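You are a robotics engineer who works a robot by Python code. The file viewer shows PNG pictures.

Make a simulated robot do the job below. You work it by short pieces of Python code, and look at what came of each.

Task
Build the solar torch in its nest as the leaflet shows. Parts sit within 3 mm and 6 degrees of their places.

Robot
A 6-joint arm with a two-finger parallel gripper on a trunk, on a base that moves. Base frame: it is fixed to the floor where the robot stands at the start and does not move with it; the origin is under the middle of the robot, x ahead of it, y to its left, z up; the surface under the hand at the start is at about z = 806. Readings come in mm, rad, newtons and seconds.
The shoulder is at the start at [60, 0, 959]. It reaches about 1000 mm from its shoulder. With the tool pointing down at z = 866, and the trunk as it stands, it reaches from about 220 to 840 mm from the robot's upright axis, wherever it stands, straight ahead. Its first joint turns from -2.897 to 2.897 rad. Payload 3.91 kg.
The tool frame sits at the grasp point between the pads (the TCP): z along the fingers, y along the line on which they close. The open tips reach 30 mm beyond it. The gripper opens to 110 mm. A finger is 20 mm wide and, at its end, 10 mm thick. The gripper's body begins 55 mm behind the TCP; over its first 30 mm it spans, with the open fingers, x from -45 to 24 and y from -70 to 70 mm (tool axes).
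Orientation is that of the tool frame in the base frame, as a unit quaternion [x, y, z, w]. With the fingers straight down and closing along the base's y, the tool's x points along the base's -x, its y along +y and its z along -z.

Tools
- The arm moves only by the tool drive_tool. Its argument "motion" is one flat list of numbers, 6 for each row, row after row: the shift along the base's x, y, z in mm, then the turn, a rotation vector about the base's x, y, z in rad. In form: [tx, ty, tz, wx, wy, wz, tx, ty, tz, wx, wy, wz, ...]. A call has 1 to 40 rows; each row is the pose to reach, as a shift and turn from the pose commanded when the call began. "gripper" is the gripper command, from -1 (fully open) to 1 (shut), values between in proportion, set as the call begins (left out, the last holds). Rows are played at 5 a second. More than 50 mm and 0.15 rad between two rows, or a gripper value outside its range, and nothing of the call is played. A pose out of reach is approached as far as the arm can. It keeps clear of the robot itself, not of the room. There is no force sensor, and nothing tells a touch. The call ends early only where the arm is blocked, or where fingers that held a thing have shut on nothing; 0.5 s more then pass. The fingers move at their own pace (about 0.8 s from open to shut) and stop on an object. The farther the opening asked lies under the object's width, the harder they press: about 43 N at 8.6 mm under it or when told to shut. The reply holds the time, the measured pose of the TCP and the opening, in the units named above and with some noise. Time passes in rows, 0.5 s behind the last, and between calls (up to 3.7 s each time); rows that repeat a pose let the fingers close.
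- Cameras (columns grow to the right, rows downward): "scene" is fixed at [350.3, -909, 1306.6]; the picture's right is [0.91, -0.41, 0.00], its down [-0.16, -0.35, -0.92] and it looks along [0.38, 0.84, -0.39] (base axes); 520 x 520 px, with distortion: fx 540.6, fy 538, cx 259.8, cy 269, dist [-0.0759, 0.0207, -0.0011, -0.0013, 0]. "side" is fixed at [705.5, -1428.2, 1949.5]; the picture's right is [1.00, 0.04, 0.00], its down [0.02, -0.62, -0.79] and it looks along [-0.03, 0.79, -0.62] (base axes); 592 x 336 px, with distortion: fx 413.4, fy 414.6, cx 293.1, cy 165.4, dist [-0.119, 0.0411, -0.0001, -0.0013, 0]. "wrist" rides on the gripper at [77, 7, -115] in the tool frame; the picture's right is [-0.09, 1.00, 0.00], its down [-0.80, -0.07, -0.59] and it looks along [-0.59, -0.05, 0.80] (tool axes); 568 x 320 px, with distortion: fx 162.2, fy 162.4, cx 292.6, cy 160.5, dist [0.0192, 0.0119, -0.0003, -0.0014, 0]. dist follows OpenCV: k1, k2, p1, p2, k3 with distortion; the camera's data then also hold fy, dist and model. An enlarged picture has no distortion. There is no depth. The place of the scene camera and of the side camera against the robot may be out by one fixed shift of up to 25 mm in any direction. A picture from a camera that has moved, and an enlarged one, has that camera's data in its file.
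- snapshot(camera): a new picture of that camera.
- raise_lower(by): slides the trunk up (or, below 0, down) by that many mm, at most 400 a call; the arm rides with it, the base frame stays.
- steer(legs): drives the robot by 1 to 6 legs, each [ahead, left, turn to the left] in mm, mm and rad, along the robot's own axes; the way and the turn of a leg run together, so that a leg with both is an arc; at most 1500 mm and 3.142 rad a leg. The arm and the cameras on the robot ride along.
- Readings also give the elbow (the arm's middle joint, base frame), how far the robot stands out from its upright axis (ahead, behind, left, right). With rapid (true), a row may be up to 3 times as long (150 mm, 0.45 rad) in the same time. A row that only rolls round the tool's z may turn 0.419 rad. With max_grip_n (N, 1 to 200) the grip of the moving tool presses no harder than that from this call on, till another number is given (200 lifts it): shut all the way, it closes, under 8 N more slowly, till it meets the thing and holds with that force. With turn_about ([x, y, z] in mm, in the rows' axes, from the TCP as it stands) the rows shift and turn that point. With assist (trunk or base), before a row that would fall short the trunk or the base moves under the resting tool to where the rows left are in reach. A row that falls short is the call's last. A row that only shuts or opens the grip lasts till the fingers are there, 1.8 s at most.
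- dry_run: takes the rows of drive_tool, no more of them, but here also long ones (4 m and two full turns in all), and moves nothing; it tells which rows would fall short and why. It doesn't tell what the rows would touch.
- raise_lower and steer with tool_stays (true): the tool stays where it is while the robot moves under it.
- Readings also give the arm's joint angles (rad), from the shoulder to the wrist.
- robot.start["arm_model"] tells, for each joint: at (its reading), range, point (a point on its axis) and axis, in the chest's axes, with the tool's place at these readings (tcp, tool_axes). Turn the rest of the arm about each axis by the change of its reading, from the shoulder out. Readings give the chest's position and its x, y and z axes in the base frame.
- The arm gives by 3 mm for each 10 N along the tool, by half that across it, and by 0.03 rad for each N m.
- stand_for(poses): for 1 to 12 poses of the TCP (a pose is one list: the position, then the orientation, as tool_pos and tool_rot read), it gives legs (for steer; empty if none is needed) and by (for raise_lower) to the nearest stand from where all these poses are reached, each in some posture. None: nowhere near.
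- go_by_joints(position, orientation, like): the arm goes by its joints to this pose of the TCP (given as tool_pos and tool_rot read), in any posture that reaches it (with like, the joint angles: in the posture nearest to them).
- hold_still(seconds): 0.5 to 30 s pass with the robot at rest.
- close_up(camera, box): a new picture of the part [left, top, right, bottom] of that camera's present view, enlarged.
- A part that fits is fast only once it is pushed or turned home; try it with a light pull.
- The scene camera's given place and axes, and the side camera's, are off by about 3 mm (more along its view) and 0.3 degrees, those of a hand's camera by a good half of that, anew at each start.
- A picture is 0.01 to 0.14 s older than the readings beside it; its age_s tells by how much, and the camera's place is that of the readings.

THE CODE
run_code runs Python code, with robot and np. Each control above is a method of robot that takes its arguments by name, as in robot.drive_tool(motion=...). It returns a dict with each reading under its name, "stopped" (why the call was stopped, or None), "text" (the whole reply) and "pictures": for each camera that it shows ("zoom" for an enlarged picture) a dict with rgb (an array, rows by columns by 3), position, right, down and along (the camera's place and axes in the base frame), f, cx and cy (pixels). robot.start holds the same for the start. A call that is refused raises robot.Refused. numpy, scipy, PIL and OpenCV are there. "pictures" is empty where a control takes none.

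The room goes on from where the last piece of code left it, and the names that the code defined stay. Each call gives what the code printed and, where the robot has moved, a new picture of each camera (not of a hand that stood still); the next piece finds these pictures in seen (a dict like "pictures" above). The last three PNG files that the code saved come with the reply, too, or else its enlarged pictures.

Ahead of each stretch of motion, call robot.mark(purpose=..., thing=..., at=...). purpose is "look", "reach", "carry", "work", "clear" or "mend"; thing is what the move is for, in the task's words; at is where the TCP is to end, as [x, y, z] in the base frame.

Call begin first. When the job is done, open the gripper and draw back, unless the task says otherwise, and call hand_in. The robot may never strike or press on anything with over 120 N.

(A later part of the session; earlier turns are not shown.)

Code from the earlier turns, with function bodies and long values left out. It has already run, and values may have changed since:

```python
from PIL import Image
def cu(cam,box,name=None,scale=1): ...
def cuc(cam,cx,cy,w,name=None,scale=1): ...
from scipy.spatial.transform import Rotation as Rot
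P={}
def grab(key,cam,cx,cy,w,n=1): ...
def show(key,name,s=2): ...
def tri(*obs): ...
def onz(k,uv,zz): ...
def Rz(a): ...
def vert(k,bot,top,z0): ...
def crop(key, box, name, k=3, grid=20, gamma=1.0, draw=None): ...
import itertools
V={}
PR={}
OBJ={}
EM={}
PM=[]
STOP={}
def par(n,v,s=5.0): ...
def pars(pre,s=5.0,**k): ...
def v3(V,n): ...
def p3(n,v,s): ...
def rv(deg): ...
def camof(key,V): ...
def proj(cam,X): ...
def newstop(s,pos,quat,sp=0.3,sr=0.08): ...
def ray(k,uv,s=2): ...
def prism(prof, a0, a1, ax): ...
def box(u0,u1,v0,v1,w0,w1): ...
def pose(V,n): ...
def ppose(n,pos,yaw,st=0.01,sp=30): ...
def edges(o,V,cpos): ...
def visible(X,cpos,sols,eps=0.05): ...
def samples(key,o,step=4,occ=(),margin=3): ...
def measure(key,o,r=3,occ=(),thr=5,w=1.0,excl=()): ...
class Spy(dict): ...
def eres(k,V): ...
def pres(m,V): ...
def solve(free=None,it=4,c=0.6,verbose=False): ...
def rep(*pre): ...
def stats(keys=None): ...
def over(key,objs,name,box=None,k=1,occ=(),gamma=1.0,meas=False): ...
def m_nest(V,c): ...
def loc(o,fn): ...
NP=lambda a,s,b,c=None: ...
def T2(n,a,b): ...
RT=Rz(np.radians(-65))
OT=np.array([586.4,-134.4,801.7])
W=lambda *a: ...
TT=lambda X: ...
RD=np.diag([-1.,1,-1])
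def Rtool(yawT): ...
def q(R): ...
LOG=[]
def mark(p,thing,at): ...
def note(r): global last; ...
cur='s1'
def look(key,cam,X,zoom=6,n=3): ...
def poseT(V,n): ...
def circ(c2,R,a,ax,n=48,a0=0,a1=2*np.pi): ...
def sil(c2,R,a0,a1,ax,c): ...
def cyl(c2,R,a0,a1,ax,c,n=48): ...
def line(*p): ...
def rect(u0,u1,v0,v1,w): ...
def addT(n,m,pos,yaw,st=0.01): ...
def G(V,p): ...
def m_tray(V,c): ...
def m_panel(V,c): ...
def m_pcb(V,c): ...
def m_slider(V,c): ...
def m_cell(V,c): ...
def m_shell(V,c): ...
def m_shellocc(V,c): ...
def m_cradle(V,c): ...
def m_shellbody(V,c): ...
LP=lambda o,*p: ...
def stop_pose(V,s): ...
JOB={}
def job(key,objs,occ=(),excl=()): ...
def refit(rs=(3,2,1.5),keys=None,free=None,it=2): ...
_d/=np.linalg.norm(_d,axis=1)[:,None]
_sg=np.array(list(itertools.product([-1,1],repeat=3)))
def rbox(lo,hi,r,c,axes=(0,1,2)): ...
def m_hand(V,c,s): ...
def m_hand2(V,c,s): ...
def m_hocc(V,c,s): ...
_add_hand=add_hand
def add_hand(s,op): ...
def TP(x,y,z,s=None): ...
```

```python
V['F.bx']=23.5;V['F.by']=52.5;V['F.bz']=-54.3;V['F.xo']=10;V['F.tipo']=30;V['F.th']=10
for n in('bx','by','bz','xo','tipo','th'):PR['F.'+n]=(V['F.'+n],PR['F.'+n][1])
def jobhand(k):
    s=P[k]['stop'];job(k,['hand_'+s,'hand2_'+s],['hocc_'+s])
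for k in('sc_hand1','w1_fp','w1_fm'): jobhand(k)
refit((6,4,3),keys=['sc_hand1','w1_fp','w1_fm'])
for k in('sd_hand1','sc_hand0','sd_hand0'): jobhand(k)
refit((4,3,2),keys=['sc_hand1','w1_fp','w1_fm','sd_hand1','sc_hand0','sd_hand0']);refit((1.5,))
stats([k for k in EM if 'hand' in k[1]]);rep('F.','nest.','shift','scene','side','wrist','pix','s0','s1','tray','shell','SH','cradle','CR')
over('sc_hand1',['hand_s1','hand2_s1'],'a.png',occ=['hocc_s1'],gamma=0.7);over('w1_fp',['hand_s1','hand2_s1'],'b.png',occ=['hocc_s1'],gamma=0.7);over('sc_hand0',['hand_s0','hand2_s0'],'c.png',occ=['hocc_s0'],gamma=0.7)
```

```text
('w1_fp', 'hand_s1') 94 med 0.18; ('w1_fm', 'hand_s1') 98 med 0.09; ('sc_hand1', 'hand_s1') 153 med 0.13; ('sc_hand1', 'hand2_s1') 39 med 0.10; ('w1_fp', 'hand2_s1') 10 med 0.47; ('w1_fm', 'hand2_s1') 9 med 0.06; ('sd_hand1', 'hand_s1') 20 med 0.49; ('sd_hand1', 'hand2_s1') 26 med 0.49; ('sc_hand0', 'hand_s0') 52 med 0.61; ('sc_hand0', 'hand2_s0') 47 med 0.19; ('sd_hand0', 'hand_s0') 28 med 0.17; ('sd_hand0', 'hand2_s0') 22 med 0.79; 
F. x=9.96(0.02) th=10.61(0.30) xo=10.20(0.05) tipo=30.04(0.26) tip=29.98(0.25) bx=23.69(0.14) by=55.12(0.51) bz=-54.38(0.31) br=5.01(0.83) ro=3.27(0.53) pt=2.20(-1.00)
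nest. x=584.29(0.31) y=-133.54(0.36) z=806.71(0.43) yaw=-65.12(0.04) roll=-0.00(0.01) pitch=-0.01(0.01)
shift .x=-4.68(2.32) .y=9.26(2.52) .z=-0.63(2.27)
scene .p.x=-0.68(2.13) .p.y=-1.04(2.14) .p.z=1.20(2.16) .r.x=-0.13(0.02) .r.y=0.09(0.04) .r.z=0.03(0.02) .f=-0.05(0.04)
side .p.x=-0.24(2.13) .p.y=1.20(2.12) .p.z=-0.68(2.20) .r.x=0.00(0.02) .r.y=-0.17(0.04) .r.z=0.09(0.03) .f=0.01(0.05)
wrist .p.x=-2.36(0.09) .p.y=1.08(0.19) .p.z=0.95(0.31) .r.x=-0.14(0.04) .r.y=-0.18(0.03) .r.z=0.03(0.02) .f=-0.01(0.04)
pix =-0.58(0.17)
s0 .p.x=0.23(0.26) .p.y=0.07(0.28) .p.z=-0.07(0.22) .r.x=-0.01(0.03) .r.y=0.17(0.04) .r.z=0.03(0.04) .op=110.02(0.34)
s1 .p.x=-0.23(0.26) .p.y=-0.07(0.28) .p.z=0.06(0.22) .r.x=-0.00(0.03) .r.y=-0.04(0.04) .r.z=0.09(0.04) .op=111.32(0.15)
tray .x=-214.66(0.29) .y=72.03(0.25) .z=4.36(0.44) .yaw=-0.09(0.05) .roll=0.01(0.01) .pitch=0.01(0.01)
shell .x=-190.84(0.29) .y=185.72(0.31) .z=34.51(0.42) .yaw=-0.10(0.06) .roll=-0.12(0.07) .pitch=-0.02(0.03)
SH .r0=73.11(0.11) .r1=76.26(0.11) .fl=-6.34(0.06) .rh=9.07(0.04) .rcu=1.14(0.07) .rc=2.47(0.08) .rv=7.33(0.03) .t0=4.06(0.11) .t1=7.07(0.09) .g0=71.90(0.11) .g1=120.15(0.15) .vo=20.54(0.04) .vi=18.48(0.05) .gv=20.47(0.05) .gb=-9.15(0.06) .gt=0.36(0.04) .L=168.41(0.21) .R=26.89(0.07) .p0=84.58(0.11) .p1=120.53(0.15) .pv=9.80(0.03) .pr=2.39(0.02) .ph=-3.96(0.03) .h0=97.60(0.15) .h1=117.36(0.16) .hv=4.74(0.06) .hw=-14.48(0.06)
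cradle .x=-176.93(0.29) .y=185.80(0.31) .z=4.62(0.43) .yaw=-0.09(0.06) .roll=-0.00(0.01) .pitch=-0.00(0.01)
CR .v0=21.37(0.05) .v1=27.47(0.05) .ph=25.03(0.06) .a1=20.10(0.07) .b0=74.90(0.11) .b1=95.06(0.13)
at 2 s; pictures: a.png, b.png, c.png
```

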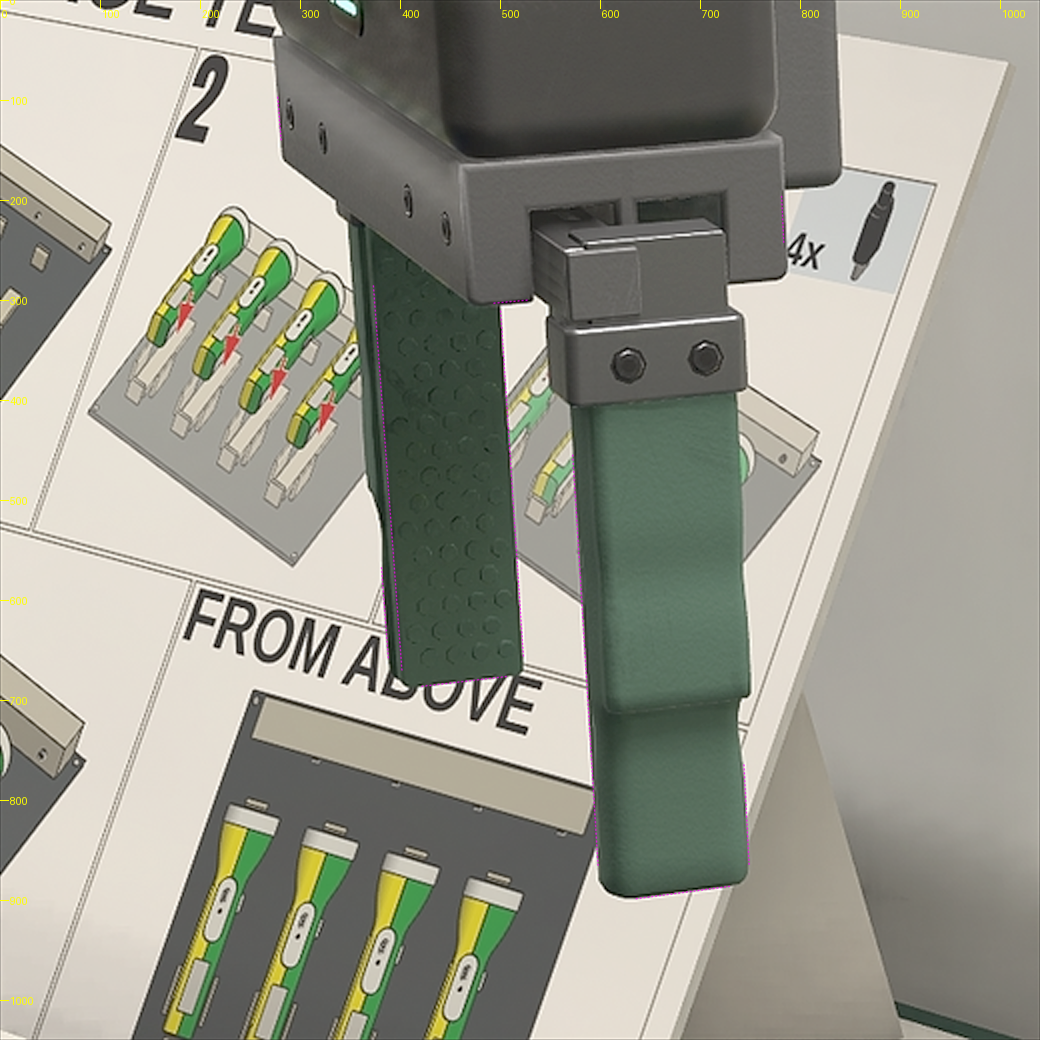

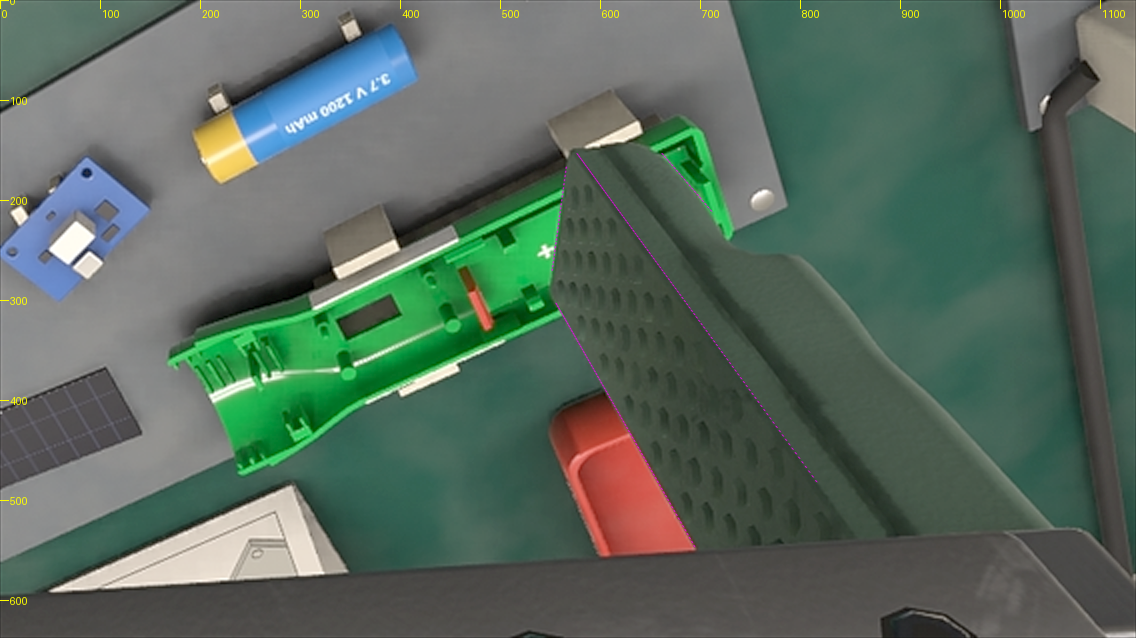

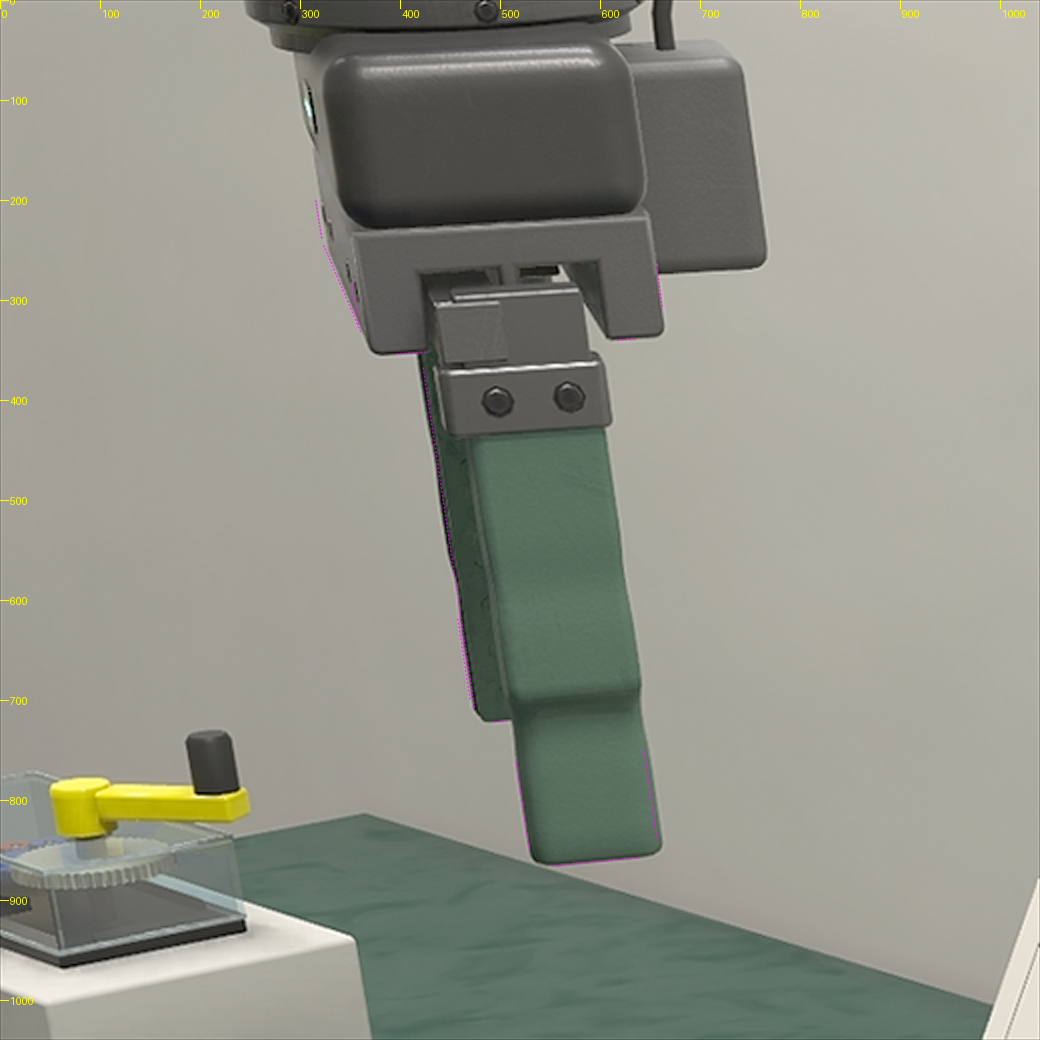

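```python
for k in list(JOB):
    if k[0] in('sc_hand0','sd_hand0'): JOB.pop(k);EM.pop(k,None)
par('F.br',1.5,0.1);par('pix',-0.5,0.02);par('F.ro',2.5,0.2);V['F.by']=53.5;V['F.bx']=23.2
PR['s1.op']=(110.5,1)
# nominal mount from the two readings so far
Ms=[(STOP[s][1].T@P[k]['R'],STOP[s][1].T@(P[k]['position']-STOP[s][0])) for s,k in(('s0','w0_nest'),('s1','w1_nest'))]
RM=Rot.from_matrix([m[0] for m in Ms]).mean().as_matrix();tM=np.mean([m[1] for m in Ms],0);print([m[1] for m in Ms])
def tool_from(z):
    U,_,Vt=np.linalg.svd(np.array([z['right'],z['down'],z['along']]).T);R=U@Vt@RM.T;return z['position']-R@tM,R
STOP['s0']=tool_from(P['w0_nest']);STOP['s1']=tool_from(P['w1_nest'])
refit((3,2,1.5),keys=['hand_s1','hand2_s1'])
CMD=[STOP['s1'][0].copy(),STOP['s1'][1].copy()]
BIAS=[np.zeros(3),np.eye(3)]   # true = commanded + bias
def plan(wps,acc=450):
    # wps: (position, rotation, speed, blend radius)
    pts=[np.zeros(6)];sp=[];rad=[]
    for p,R,v,b in wps:
        pts.append(np.r_[np.asarray(p)-BIAS[0]-CMD[0],Rot.from_matrix(BIAS[1].T@R@CMD[1].T).as_rotvec()]);sp.append(v);rad.append(b)
    ln=lambda d:np.maximum(np.linalg.norm(d[...,:3],axis=-1),np.linalg.norm(d[...,3:],axis=-1)*333)
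    X=[pts[0]];S=[sp[0]];st=pts[0]
    for i in range(1,len(pts)):
        if i<len(pts)-1:
            a=pts[i-1]-pts[i];b=pts[i+1]-pts[i]
            A=pts[i]+a*min(0.5,rad[i-1]/max(ln(a),1e-6));B=pts[i]+b*min(0.5,rad[i-1]/max(ln(b),1e-6))
        else: A=B=pts[i]
        for t in np.linspace(0,1,60)[1:]: X.append(st+(A-st)*t);S.append(sp[i-1])
        if i<len(pts)-1:
            for t in np.linspace(0,1,30)[1:]: X.append(A*(1-t)**2+2*t*(1-t)*pts[i]+B*t*t);S.append(sp[i-1] if t<0.5 else sp[i])
        st=B
    X=np.array(X);v=np.array(S,float);ds=ln(np.diff(X,axis=0))+1e-9;v[0]=v[-1]=0
    for i in range(1,len(v)):v[i]=min(v[i],np.sqrt(v[i-1]**2+2*acc*ds[i-1]))
    for i in range(len(v)-2,-1,-1):v[i]=min(v[i],np.sqrt(v[i+1]**2+2*0.6*acc*ds[i]))
    t=np.r_[0,np.cumsum(2*ds/(v[1:]+v[:-1]))];n=max(1,int(np.ceil(t[-1]/0.2)));ts=np.linspace(0,t[-1],n+1)[1:]
    return np.stack([np.interp(ts,t,X[:,j]) for j in range(6)],1)
def drive(rows,op=None,force=None):
    kw={}
    if op is not None: kw['gripper']=float(np.clip(1-2*op/110,-1,1))
    if force is not None: kw['max_grip_n']=force
    r=robot.drive_tool(motion=[float(x) for x in np.ravel(rows)],**kw);note(r)
    CMD[0]=CMD[0]+rows[-1][:3];CMD[1]=Rot.from_rotvec(rows[-1][3:]).as_matrix()@CMD[1];LOG[-1]['cmd']=(CMD[0].copy(),CMD[1].copy())
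    e=(np.array(r['tool_pos'])-CMD[0])@RT;er=np.degrees(Rot.from_matrix(Rot.from_quat(r['tool_rot']).as_matrix()@CMD[1].T).as_rotvec())@RT
    print(f"t={r['clock']} rows={len(rows)} T={TT(r['tool_pos'])} read-cmd={e} rot={er} open={r['opening']} stopped={r['stopped']}")
    if r['stopped'] or not r['text'].startswith('clock'): print(r['text'])
    if r['stopped']: raise RuntimeError('stopped')
    return r
def go(wps,op=None,force=None): return drive(plan(wps),op,force)
def grip(op,force=None): return drive(np.zeros((1,6)),op,force)
def OP(o,*p): R,t=OBJ[o][1](V);return R@np.array(p,float)+t
def OR(o,extra=0): R,t=OBJ[o][1](V);return Rz(np.arctan2(R[1,0],R[0,0])+np.radians(extra))@RD
NS=[1]
def stop():
    global cur
    NS[0]+=1;cur='s%d_'%NS[0];z=robot.snapshot(camera='wrist')['pictures']['wrist'];t,R=tool_from(z)
    newstop(cur,t,q(R),0.35,0.1);add_hand(cur,last['opening']+0.8);PR[cur+'.op']=(V[cur+'.op'],1);SC[cur]=(CMD[0].copy(),CMD[1].copy());return cur
SC={}
def hand_rep(s=None):
    s=s or cur;R,t=stop_pose(V,s)
    print(s,'TCP T',TT(t),'fit-read',v3(V,s+'.p')@RT,v3(V,s+'.r')@RT,'fit-cmd',(t-SC[s][0])@RT,np.degrees(Rot.from_matrix(R@SC[s][1].T).as_rotvec())@RT,'op %.2f'%V[s+'.op'])
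Z=np.array([0,0,1.])
Rg=OR('shell');g=OP('shell',61,0,20)
mark('reach','lower shell',g)
go([(g+110*Z,Rg,230,60),(g+38*Z,Rg,150,0)],op=60)
```

```text
[array([  77.13,    7.1 , -113.75]), array([  77.58,    7.84, -114.55])]
t=6.0 rows=14 T=[-131.2   184.54   93.1 ] read-cmd=[-1.45 -0.88  0.31] rot=[-0.45 -0.15 -0.1 ] open=60.4 stopped=None
at 6 s; pictures: scene, wrist, side
```

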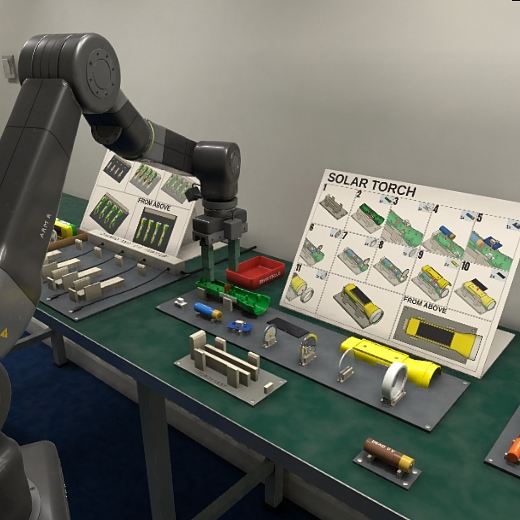

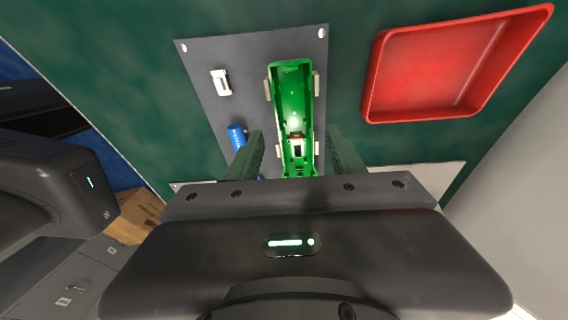

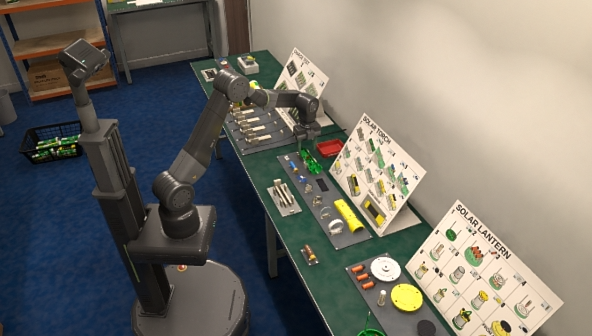

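```python
s=stop();print(TT(STOP[s][0]),TT(tool_from(seen['wrist'])[0]))
def shots(lst):
    ks=[]
    for name,cam,X,zm in lst: look(cur+name,cam,X,zm);ks.append(cur+name)
    return ks
ks=shots([('wt','wrist',OP('shell',25,0,0),5),('wm','wrist',OP('shell',85,0,0),4.5),('wh','wrist',OP('shell',125,0,-5),6),('ws','wrist',OP('slider',10,0,0),6),('sc','scene',TP(0,0,8),6),('sd','side',TP(0,0,10),6)])
for k in('wt','wm','wh'): job(s+k,['shell'],['hbig_'+s,'shellocc']);job(s+k,['cradle'],['hbig_'+s,'shellbody'])
job(s+'ws',['slider']);job(s+'wm',['hand_'+s],['hocc_'+s]);jobhand(s+'sc')
refit((8,5,3),keys=ks,free=[s]);refit((3,2,1.5),keys=ks)
hand_rep();stats([k for k in EM if k[0] in ks]);rep('F.','wrist','shell','SH','s1.','s0.')
over(s+'wt',['shell','cradle'],'a.png',occ=['hbig_'+s,'shellocc']);over(s+'wm',['shell','hand_'+s],'b.png',occ=['hocc_'+s,'shellocc']);over(s+'sc',['hand_'+s,'hand2_'+s],'c.png',occ=['hocc_'+s],gamma=0.7)
```

```text
[-131.39  184.92   91.38] [-131.39  184.92   91.38]
s2_ TCP T [-130.9   185.22   92.36] fit-read [0.49 0.3  0.98] [-0.08  0.   -0.04] fit-cmd [-1.14 -0.19 -0.43] [-0.45 -0.2  -0.07] op 62.31
('s2_wt', 'shell') 296 med 0.17; ('s2_wt', 'cradle') 184 med 0.12; ('s2_wm', 'shell') 502 med 0.22; ('s2_wm', 'cradle') 127 med 0.16; ('s2_wh', 'shell') 333 med 0.31; ('s2_wh', 'cradle') 121 med 0.11; ('s2_ws', 'slider') 284 med 0.17; ('s2_wm', 'hand_s2_') 142 med 0.61; ('s2_sc', 'hand_s2_') 134 med 0.49; ('s2_sc', 'hand2_s2_') 75 med 0.75; 
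F. x=10.01(0.03) th=10.53(0.12) xo=9.79(0.06) tipo=29.71(0.26) tip=30.13(0.25) bx=23.14(0.04) by=54.32(0.09) bz=-54.48(0.27) br=1.51(0.09) ro=2.50(0.19) pt=2.20(-1.00)
wrist .p.x=-2.44(0.08) .p.y=1.19(0.16) .p.z=0.15(0.27) .r.x=-0.06(0.02) .r.y=-0.14(0.03) .r.z=0.11(0.02) .f=0.09(0.03)
shell .x=-191.05(0.22) .y=185.58(0.23) .z=33.90(0.36) .yaw=-0.22(0.04) .roll=-0.12(0.05) .pitch=-0.06(0.02)
SH .r0=73.04(0.08) .r1=76.21(0.08) .fl=-6.33(0.05) .rh=9.05(0.04) .rcu=1.23(0.03) .rc=2.45(0.07) .rv=7.32(0.02) .t0=3.94(0.04) .t1=7.06(0.04) .g0=71.90(0.09) .g1=120.20(0.13) .vo=20.58(0.03) .vi=18.44(0.02) .gv=20.72(0.03) .gb=-9.03(0.06) .gt=0.44(0.04) .L=168.36(0.19) .R=26.86(0.07) .p0=84.53(0.09) .p1=120.47(0.12) .pv=9.78(0.02) .pr=2.42(0.01) .ph=-3.96(0.03) .h0=97.58(0.11) .h1=117.32(0.13) .hv=4.72(0.02) .hw=-14.48(0.05)
s1. p.x=-0.11(0.22) p.y=-0.11(0.23) p.z=-0.71(0.22) r.x=-0.05(0.03) r.y=-0.05(0.03) r.z=0.07(0.04) op=112.33(0.13)
s0. p.x=-0.24(0.25) p.y=0.34(0.26) p.z=-0.01(0.25) r.x=-0.04(0.03) r.y=0.06(0.04) r.z=0.04(0.04) op=110.02(0.34)
at 6 s; pictures: a.png, b.png, c.png
```

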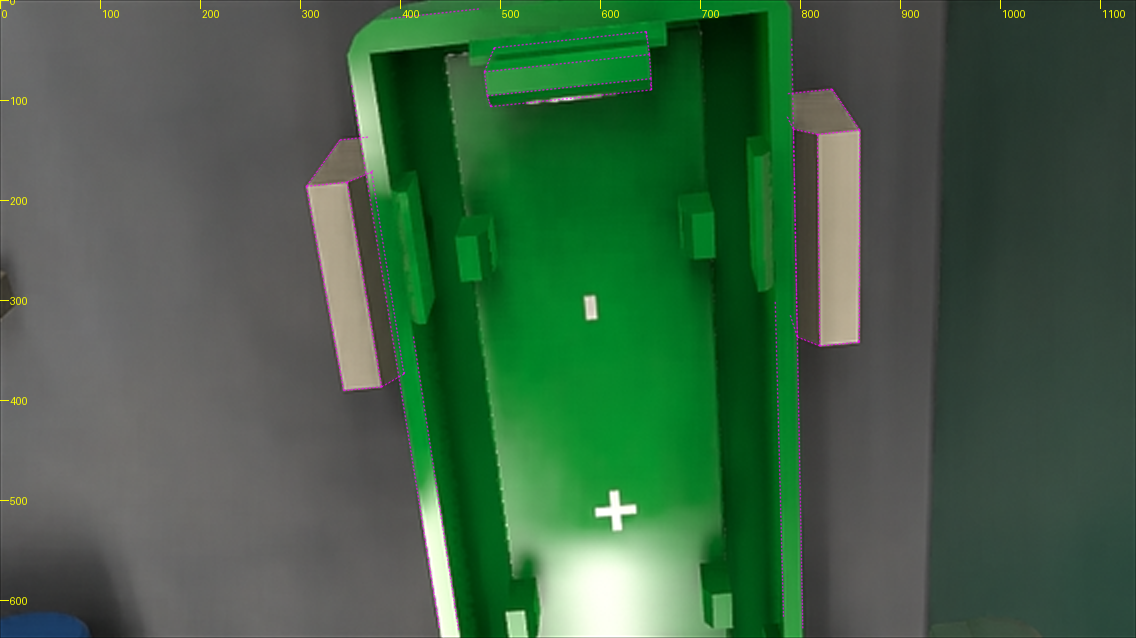

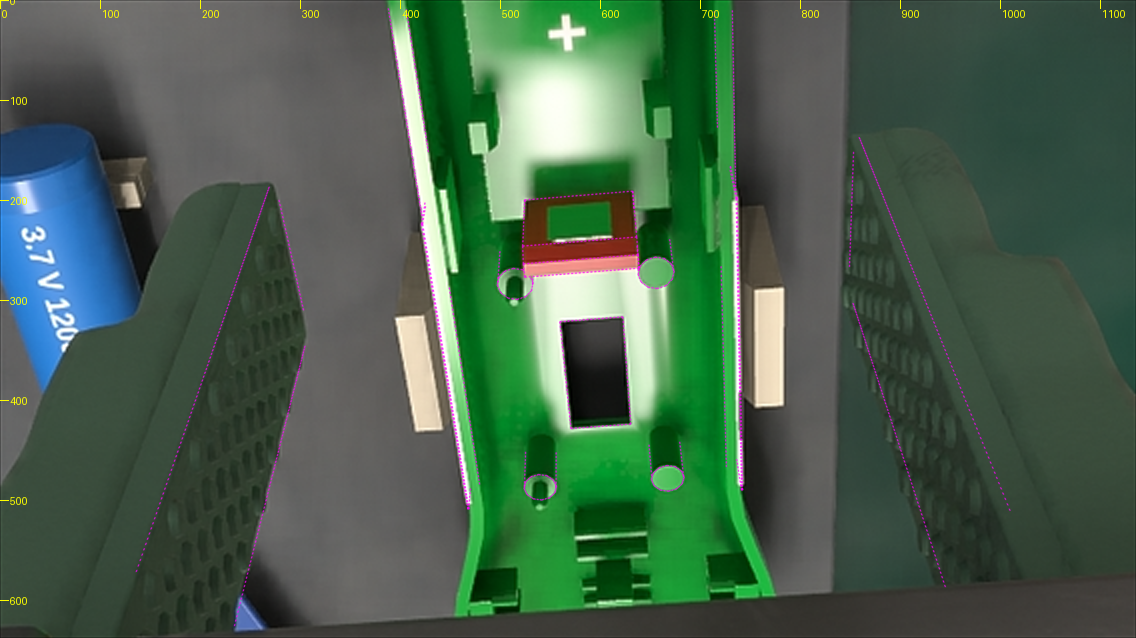

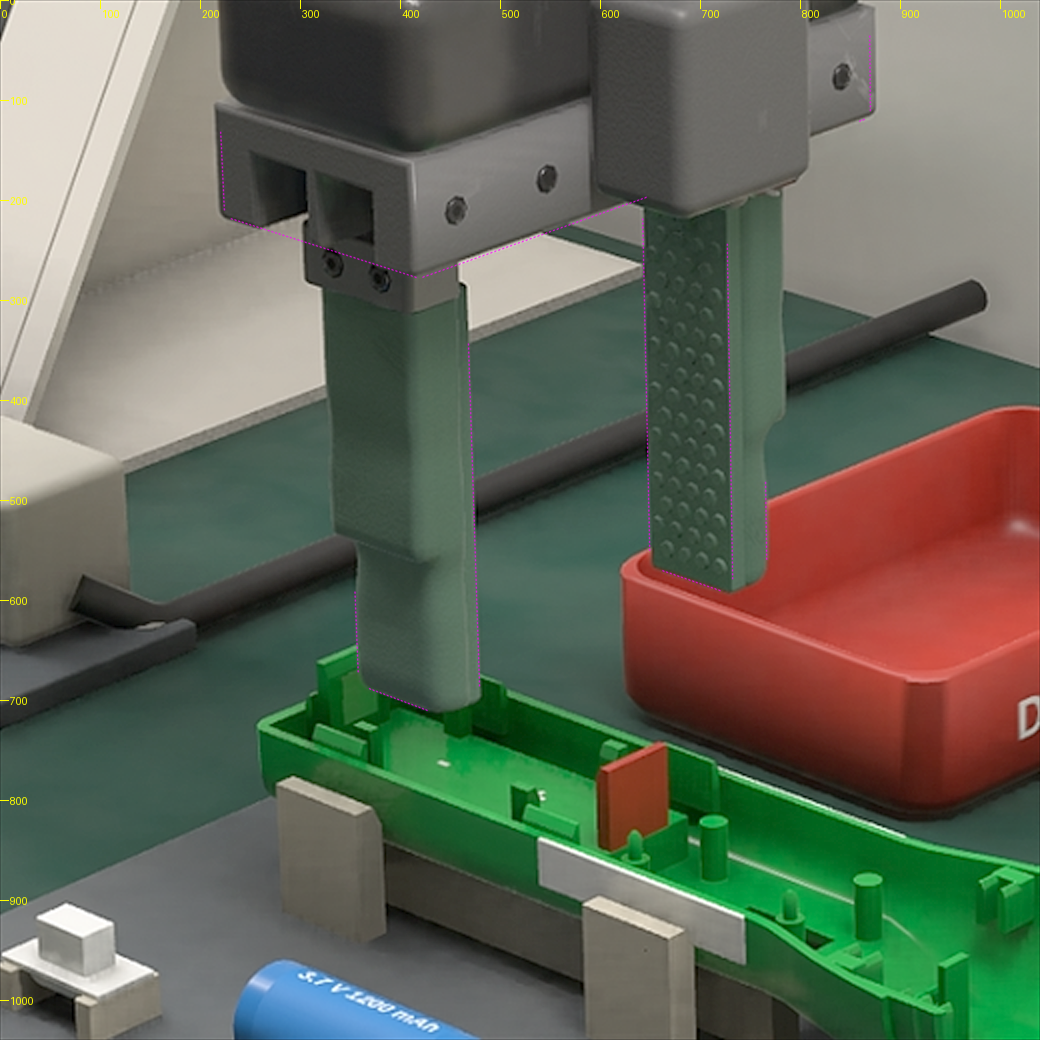

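```python
for s_ in('s0','s1','s2_'):
    for a in'xyz':PR[s_+'.p.'+a]=(0,0.7)
JOB.pop((s+'wm','hand_'+s));EM.pop((s+'wm','hand_'+s))
hk=[k for k in JOB if 'hand' in k[1]]
refit((3,3,2,1.5),keys=hk)
hand_rep();stats(hk);rep('F.','wrist','shell','s1.','s0.')
def sheet(ims,name,horiz=True):
    Wd=sum(i.width for i in ims) if horiz else max(i.width for i in ims);Hd=max(i.height for i in ims) if horiz else sum(i.height for i in ims)
    o=Image.new('RGB',(Wd,Hd));p=0
    for i in ims: o.paste(i,(p,0) if horiz else (0,p));p+=i.width if horiz else i.height
    o.save(name)
sheet([over(s+'wm',['hand_'+s],None,b,3,gamma=0.7) for b in((150,160,330,420),(820,110,1000,370))],'a.png')
over(s+'sc',['hand_'+s,'hand2_'+s],'b.png',(330,450,800,730),2.5,occ=['hocc_'+s],gamma=0.7)
over('sc_hand1',['hand_s1','hand2_s1'],'c.png',(350,550,800,920),2.5,occ=['hocc_s1'],gamma=0.7)
```

```text
s2_ TCP T [-130.82  185.34   92.25] fit-read [0.57 0.42 0.87] [-0.01  0.   -0.07] fit-cmd [-1.06 -0.07 -0.54] [-0.38 -0.2  -0.1 ] op 62.13
('w1_fp', 'hand_s1') 12 med 0.82; ('w1_fm', 'hand_s1') 100 med 0.16; ('sc_hand1', 'hand_s1') 154 med 0.22; ('sc_hand1', 'hand2_s1') 100 med 0.18; ('w1_fp', 'hand2_s1') 44 med 0.32; ('w1_fm', 'hand2_s1') 37 med 0.78; ('sd_hand1', 'hand_s1') 20 med 0.53; ('sd_hand1', 'hand2_s1') 41 med 0.41; ('s2_sc', 'hand_s2_') 134 med 0.30; ('s2_sc', 'hand2_s2_') 89 med 0.59; 
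F. x=9.96(0.03) th=10.51(0.13) xo=9.97(0.06) tipo=29.71(0.26) tip=30.15(0.25) bx=23.13(0.05) by=55.13(0.11) bz=-54.80(0.29) br=1.44(0.08) ro=2.50(0.19) pt=2.20(-1.00)
wrist .p.x=-2.52(0.09) .p.y=1.05(0.17) .p.z=-0.03(0.33) .r.x=-0.08(0.02) .r.y=-0.11(0.03) .r.z=-0.05(0.02) .f=0.09(0.03)
shell .x=-191.16(0.43) .y=185.54(0.45) .z=33.74(0.54) .yaw=-0.09(0.05) .roll=-0.12(0.05) .pitch=-0.05(0.02)
s1. p.x=0.15(0.43) p.y=-0.10(0.47) p.z=-0.84(0.44) r.x=-0.01(0.03) r.y=-0.08(0.03) r.z=0.03(0.05) op=112.45(0.20)
s0. p.x=-0.76(0.50) p.y=0.43(0.52) p.z=-0.04(0.47) r.x=0.02(0.04) r.y=0.06(0.04) r.z=0.00(0.05) op=110.02(0.34)
at 6 s; pictures: a.png, b.png, c.png
```

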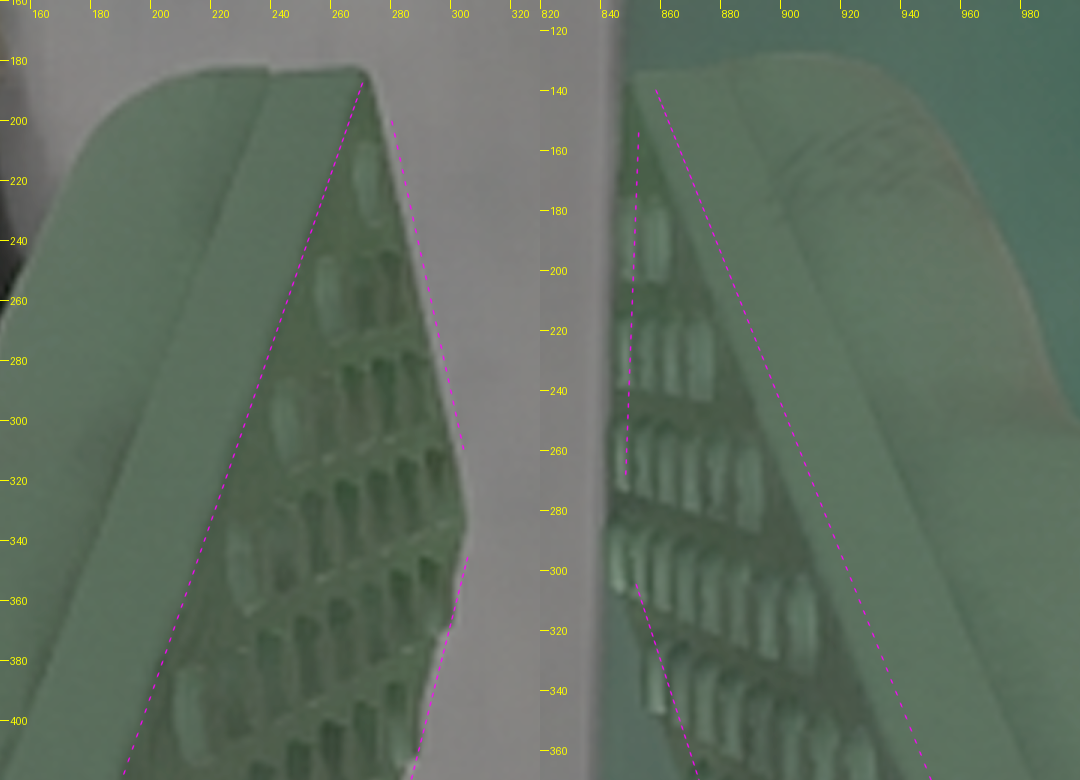

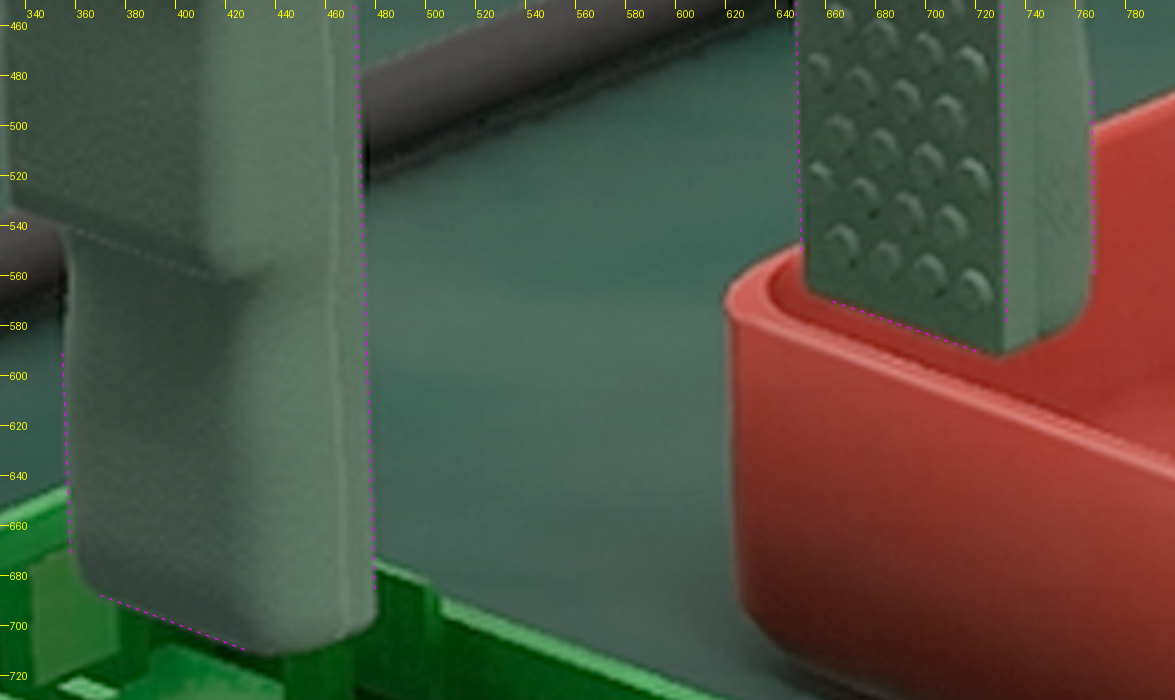

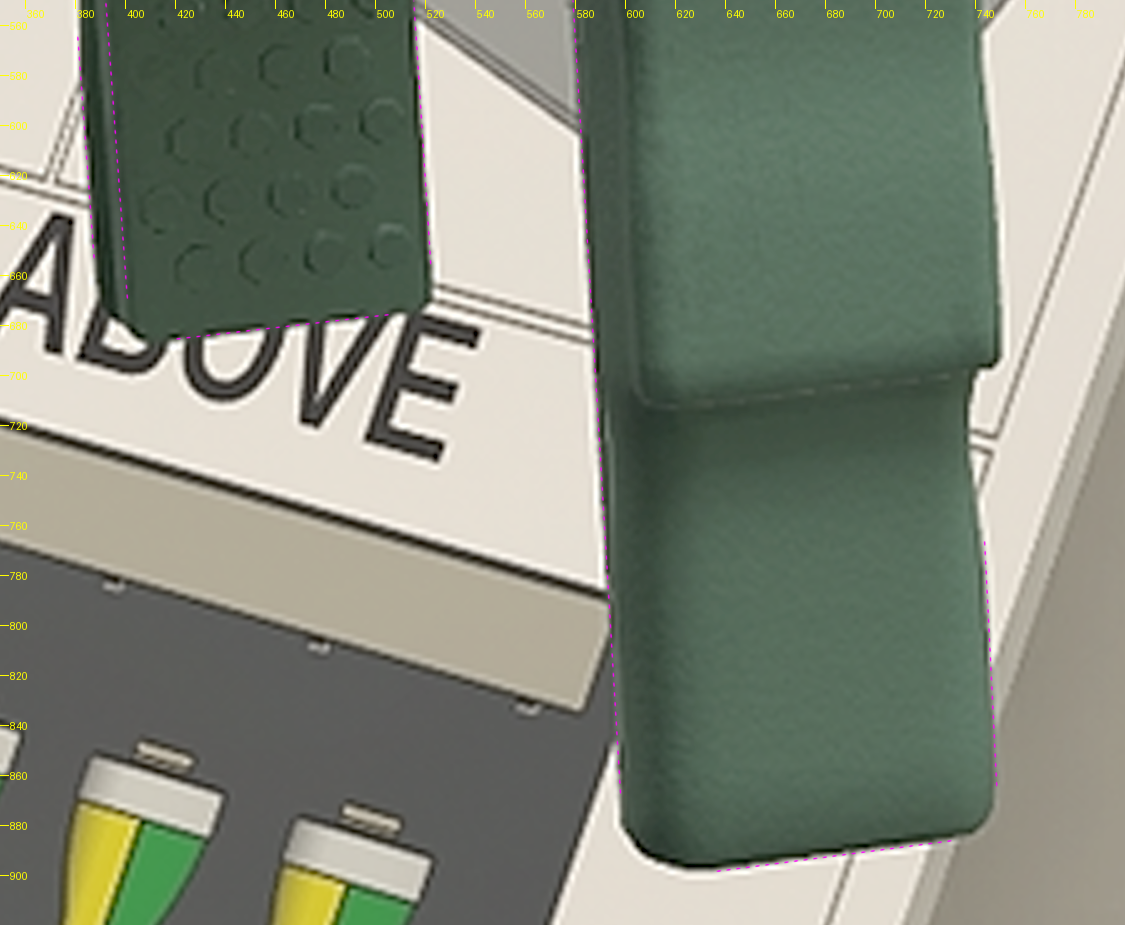

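```python
def unjob(f):
    for k in [k for k in set(JOB)|set(EM) if f(k)]: JOB.pop(k,None);EM.pop(k,None)
unjob(lambda k:'hand' in k[1])
par('s1.op',111.0,0.3);par('s2_.op',61.3,0.3)
Hn='hand_'+s
PM[:]=[(s+'wm',loc(Hn,lambda V:[10,-V['s2_.op']/2,28.5]),(272,184),0.3),(s+'wm',loc(Hn,lambda V:[10,V['s2_.op']/2,28.5]),(848,135),0.3)]
solve();PM[:]=[]
for k in('w1_fp','w1_fm'):job(k,['hand_s1'],['hocc_s1'])
job(s+'wm',[Hn],['hocc_'+s],excl=[(820,130,856,300)])
jobhand('sc_hand1');jobhand(s+'sc');hk=[k for k in JOB if 'hand' in k[1]]
refit((2.5,2,2,1.5),keys=hk)
hand_rep();stats(hk);rep('F.','wrist','shell','s1.','s0.','nest')
sheet([over(s+'wm',['hand_'+s],None,b,3,gamma=0.7) for b in((150,160,330,420),(820,110,1000,370))],'a.png')
over(s+'sc',['hand_'+s,'hand2_'+s],'b.png',(330,450,800,730),2.5,occ=['hocc_'+s],gamma=0.7)
show(s+'wh','c.png')
```

```text
s2_ TCP T [-130.94  185.11   92.4 ] fit-read [0.45 0.19 1.01] [-0.11  0.09 -0.06] fit-cmd [-1.18 -0.3  -0.4 ] [-0.48 -0.11 -0.09] op 61.63
('w1_fp', 'hand_s1') 96 med 0.35; ('w1_fm', 'hand_s1') 99 med 0.14; ('s2_wm', 'hand_s2_') 192 med 0.36; ('sc_hand1', 'hand_s1') 153 med 0.12; ('sc_hand1', 'hand2_s1') 102 med 0.22; ('s2_sc', 'hand_s2_') 134 med 0.23; ('s2_sc', 'hand2_s2_') 89 med 0.16; 
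F. x=9.95(0.02) th=10.81(0.15) xo=9.94(0.07) tipo=29.78(0.26) tip=30.10(0.25) bx=22.94(0.05) by=55.66(0.11) bz=-54.68(0.28) br=1.45(0.09) ro=2.42(0.20) pt=2.20(-1.00)
wrist .p.x=-2.10(0.07) .p.y=0.79(0.17) .p.z=0.36(0.30) .r.x=-0.07(0.03) .r.y=-0.10(0.02) .r.z=-0.02(0.02) .f=0.08(0.04)
shell .x=-191.36(0.43) .y=185.68(0.44) .z=33.65(0.53) .yaw=-0.11(0.05) .roll=-0.14(0.05) .pitch=-0.04(0.02)
s1. p.x=0.08(0.43) p.y=0.05(0.46) p.z=-0.99(0.43) r.x=-0.06(0.03) r.y=-0.13(0.03) r.z=0.03(0.05) op=111.48(0.16)
s0. p.x=-0.43(0.49) p.y=0.26(0.50) p.z=-0.04(0.47) r.x=-0.00(0.03) r.y=0.05(0.04) r.z=0.01(0.05) op=110.02(0.34)
nest .x=584.08(0.45) .y=-132.91(0.51) .z=806.02(0.55) .yaw=-65.09(0.05) .roll=-0.00(0.01) .pitch=-0.01(0.01)
at 6 s; pictures: a.png, b.png, c.png
```

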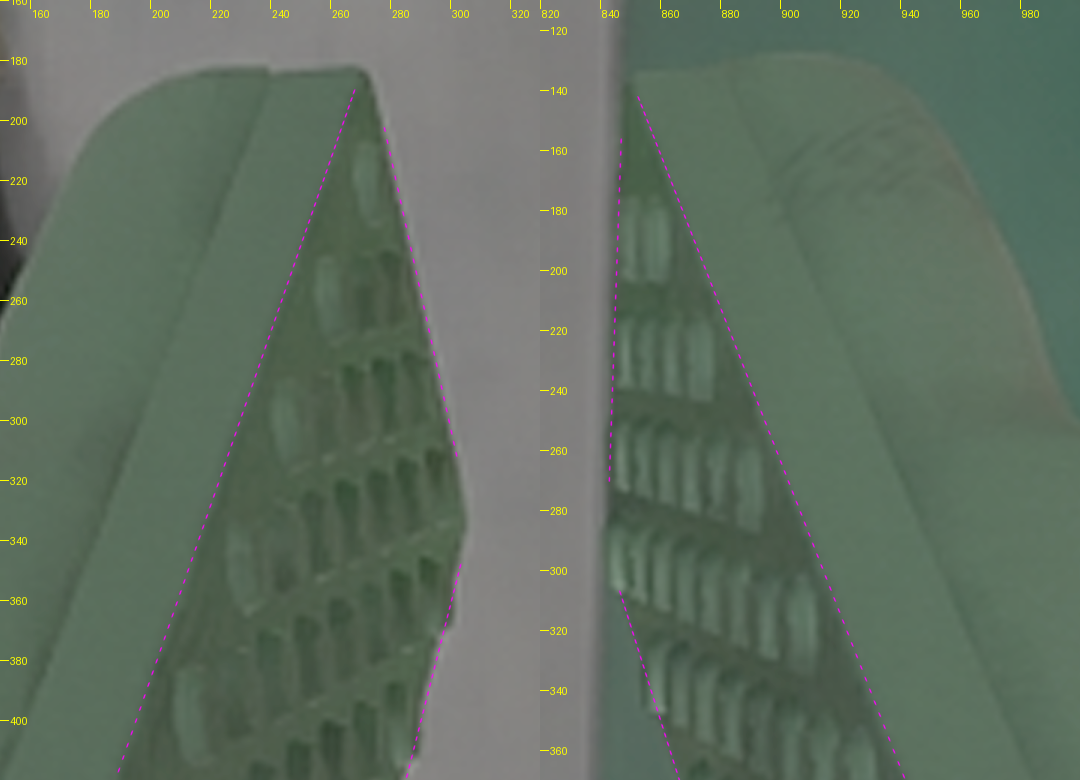

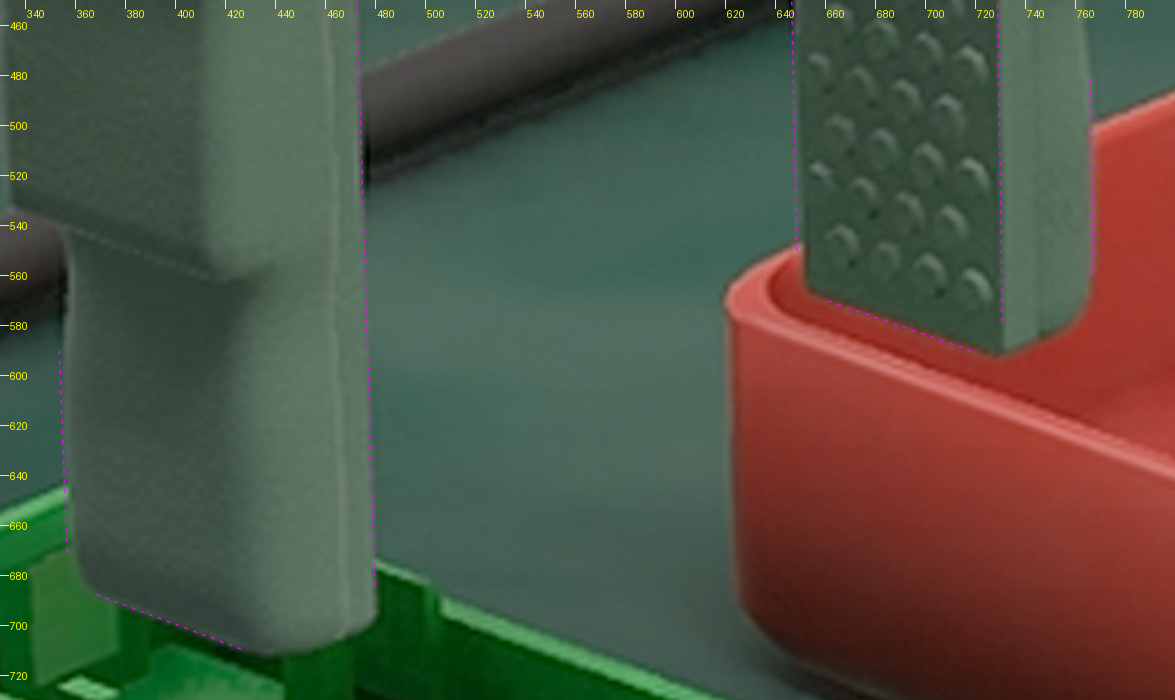

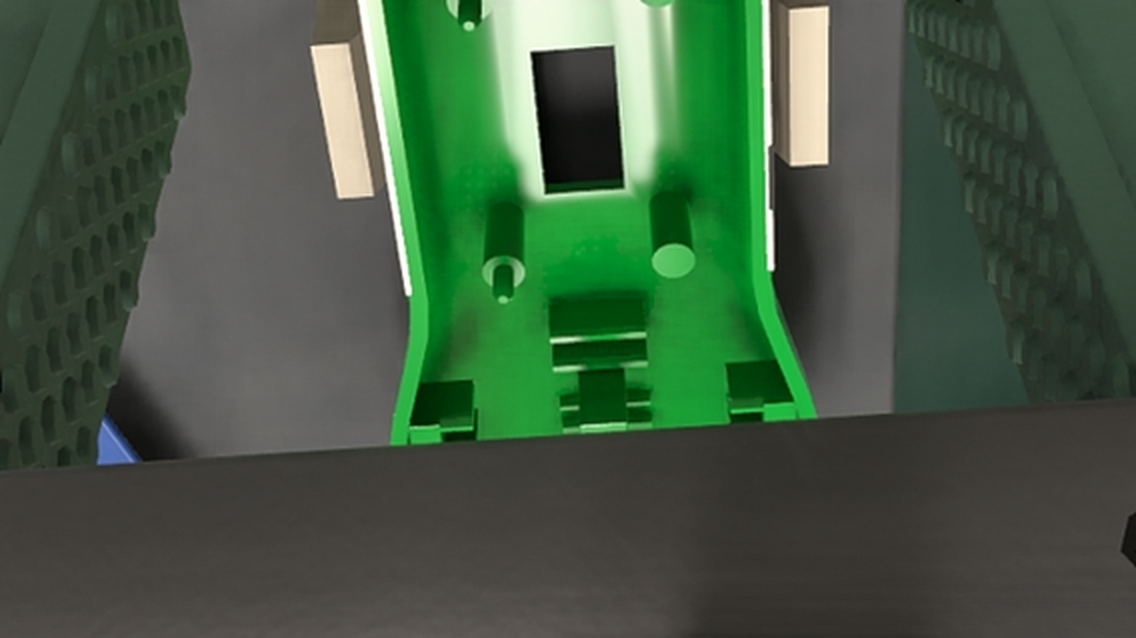

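```python
def setbias(s=None):
    s=s or cur;R,t=stop_pose(V,s);BIAS[0]=t-SC[s][0];BIAS[1]=R@SC[s][1].T
setbias()
Rg=OR('shell');g=OP('shell',60,0,20)
mark('reach','lower shell',g)
go([(g,Rg,80,0)])
s=stop()
ks=shots([('wt','wrist',OP('shell',25,0,0),3.8),('wm','wrist',OP('shell',70,0,0),4),('ws','wrist',OP('slider',0,0,0),6),('sc','scene',TP(0,0,0),6)])
for k in('wt','wm'): job(s+k,['shell'],['hbig_'+s,'shellocc']);job(s+k,['cradle'],['hbig_'+s,'shellbody'])
job(s+'ws',['slider']);jobhand(s+'sc')
refit((8,5,3,2,1.5),keys=ks,free=[s])
hand_rep();stats([k for k in EM if k[0] in ks])
def rel(o,s=None):
    R,t=stop_pose(V,s or cur);Ro,to=OBJ[o][1](V);tip=t+R@[0,0,30];M=Ro.T@R@RD.T;e=Rot.from_matrix(M).as_euler('zyx',degrees=True)
    print(f'tips in {o} frame',Ro.T@(tip-to),'roll,pitch,yaw',e[::-1])
rel('shell')
```

```text
t=7.2 rows=4 T=[-131.42  185.74   53.6 ] read-cmd=[-1.22 -0.17 -0.49] rot=[-0.07 -0.12  0.18] open=60.4 stopped=None
s3_ TCP T [-131.74  184.5    53.82] fit-read [0.26 0.16 0.29] [-0.01  0.07  0.04] fit-cmd [-1.55 -1.41 -0.27] [-0.05 -0.06  0.17] op 61.96
('s3_wt', 'shell') 307 med 0.17; ('s3_wt', 'cradle') 143 med 0.10; ('s3_wm', 'shell') 395 med 0.17; ('s3_wm', 'cradle') 89 med 0.10; ('s3_ws', 'slider') 345 med 0.16; ('s3_sc', 'hand_s3_') 120 med 0.32; ('s3_sc', 'hand2_s3_') 81 med 0.38; 
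tips in shell frame [59.59 -0.82 -9.88] roll,pitch,yaw [0.57 0.1  0.26]
at 7 s; pictures: scene, wrist, side, 195_zoom.png, 196_zoom.png, 197_zoom.png
```

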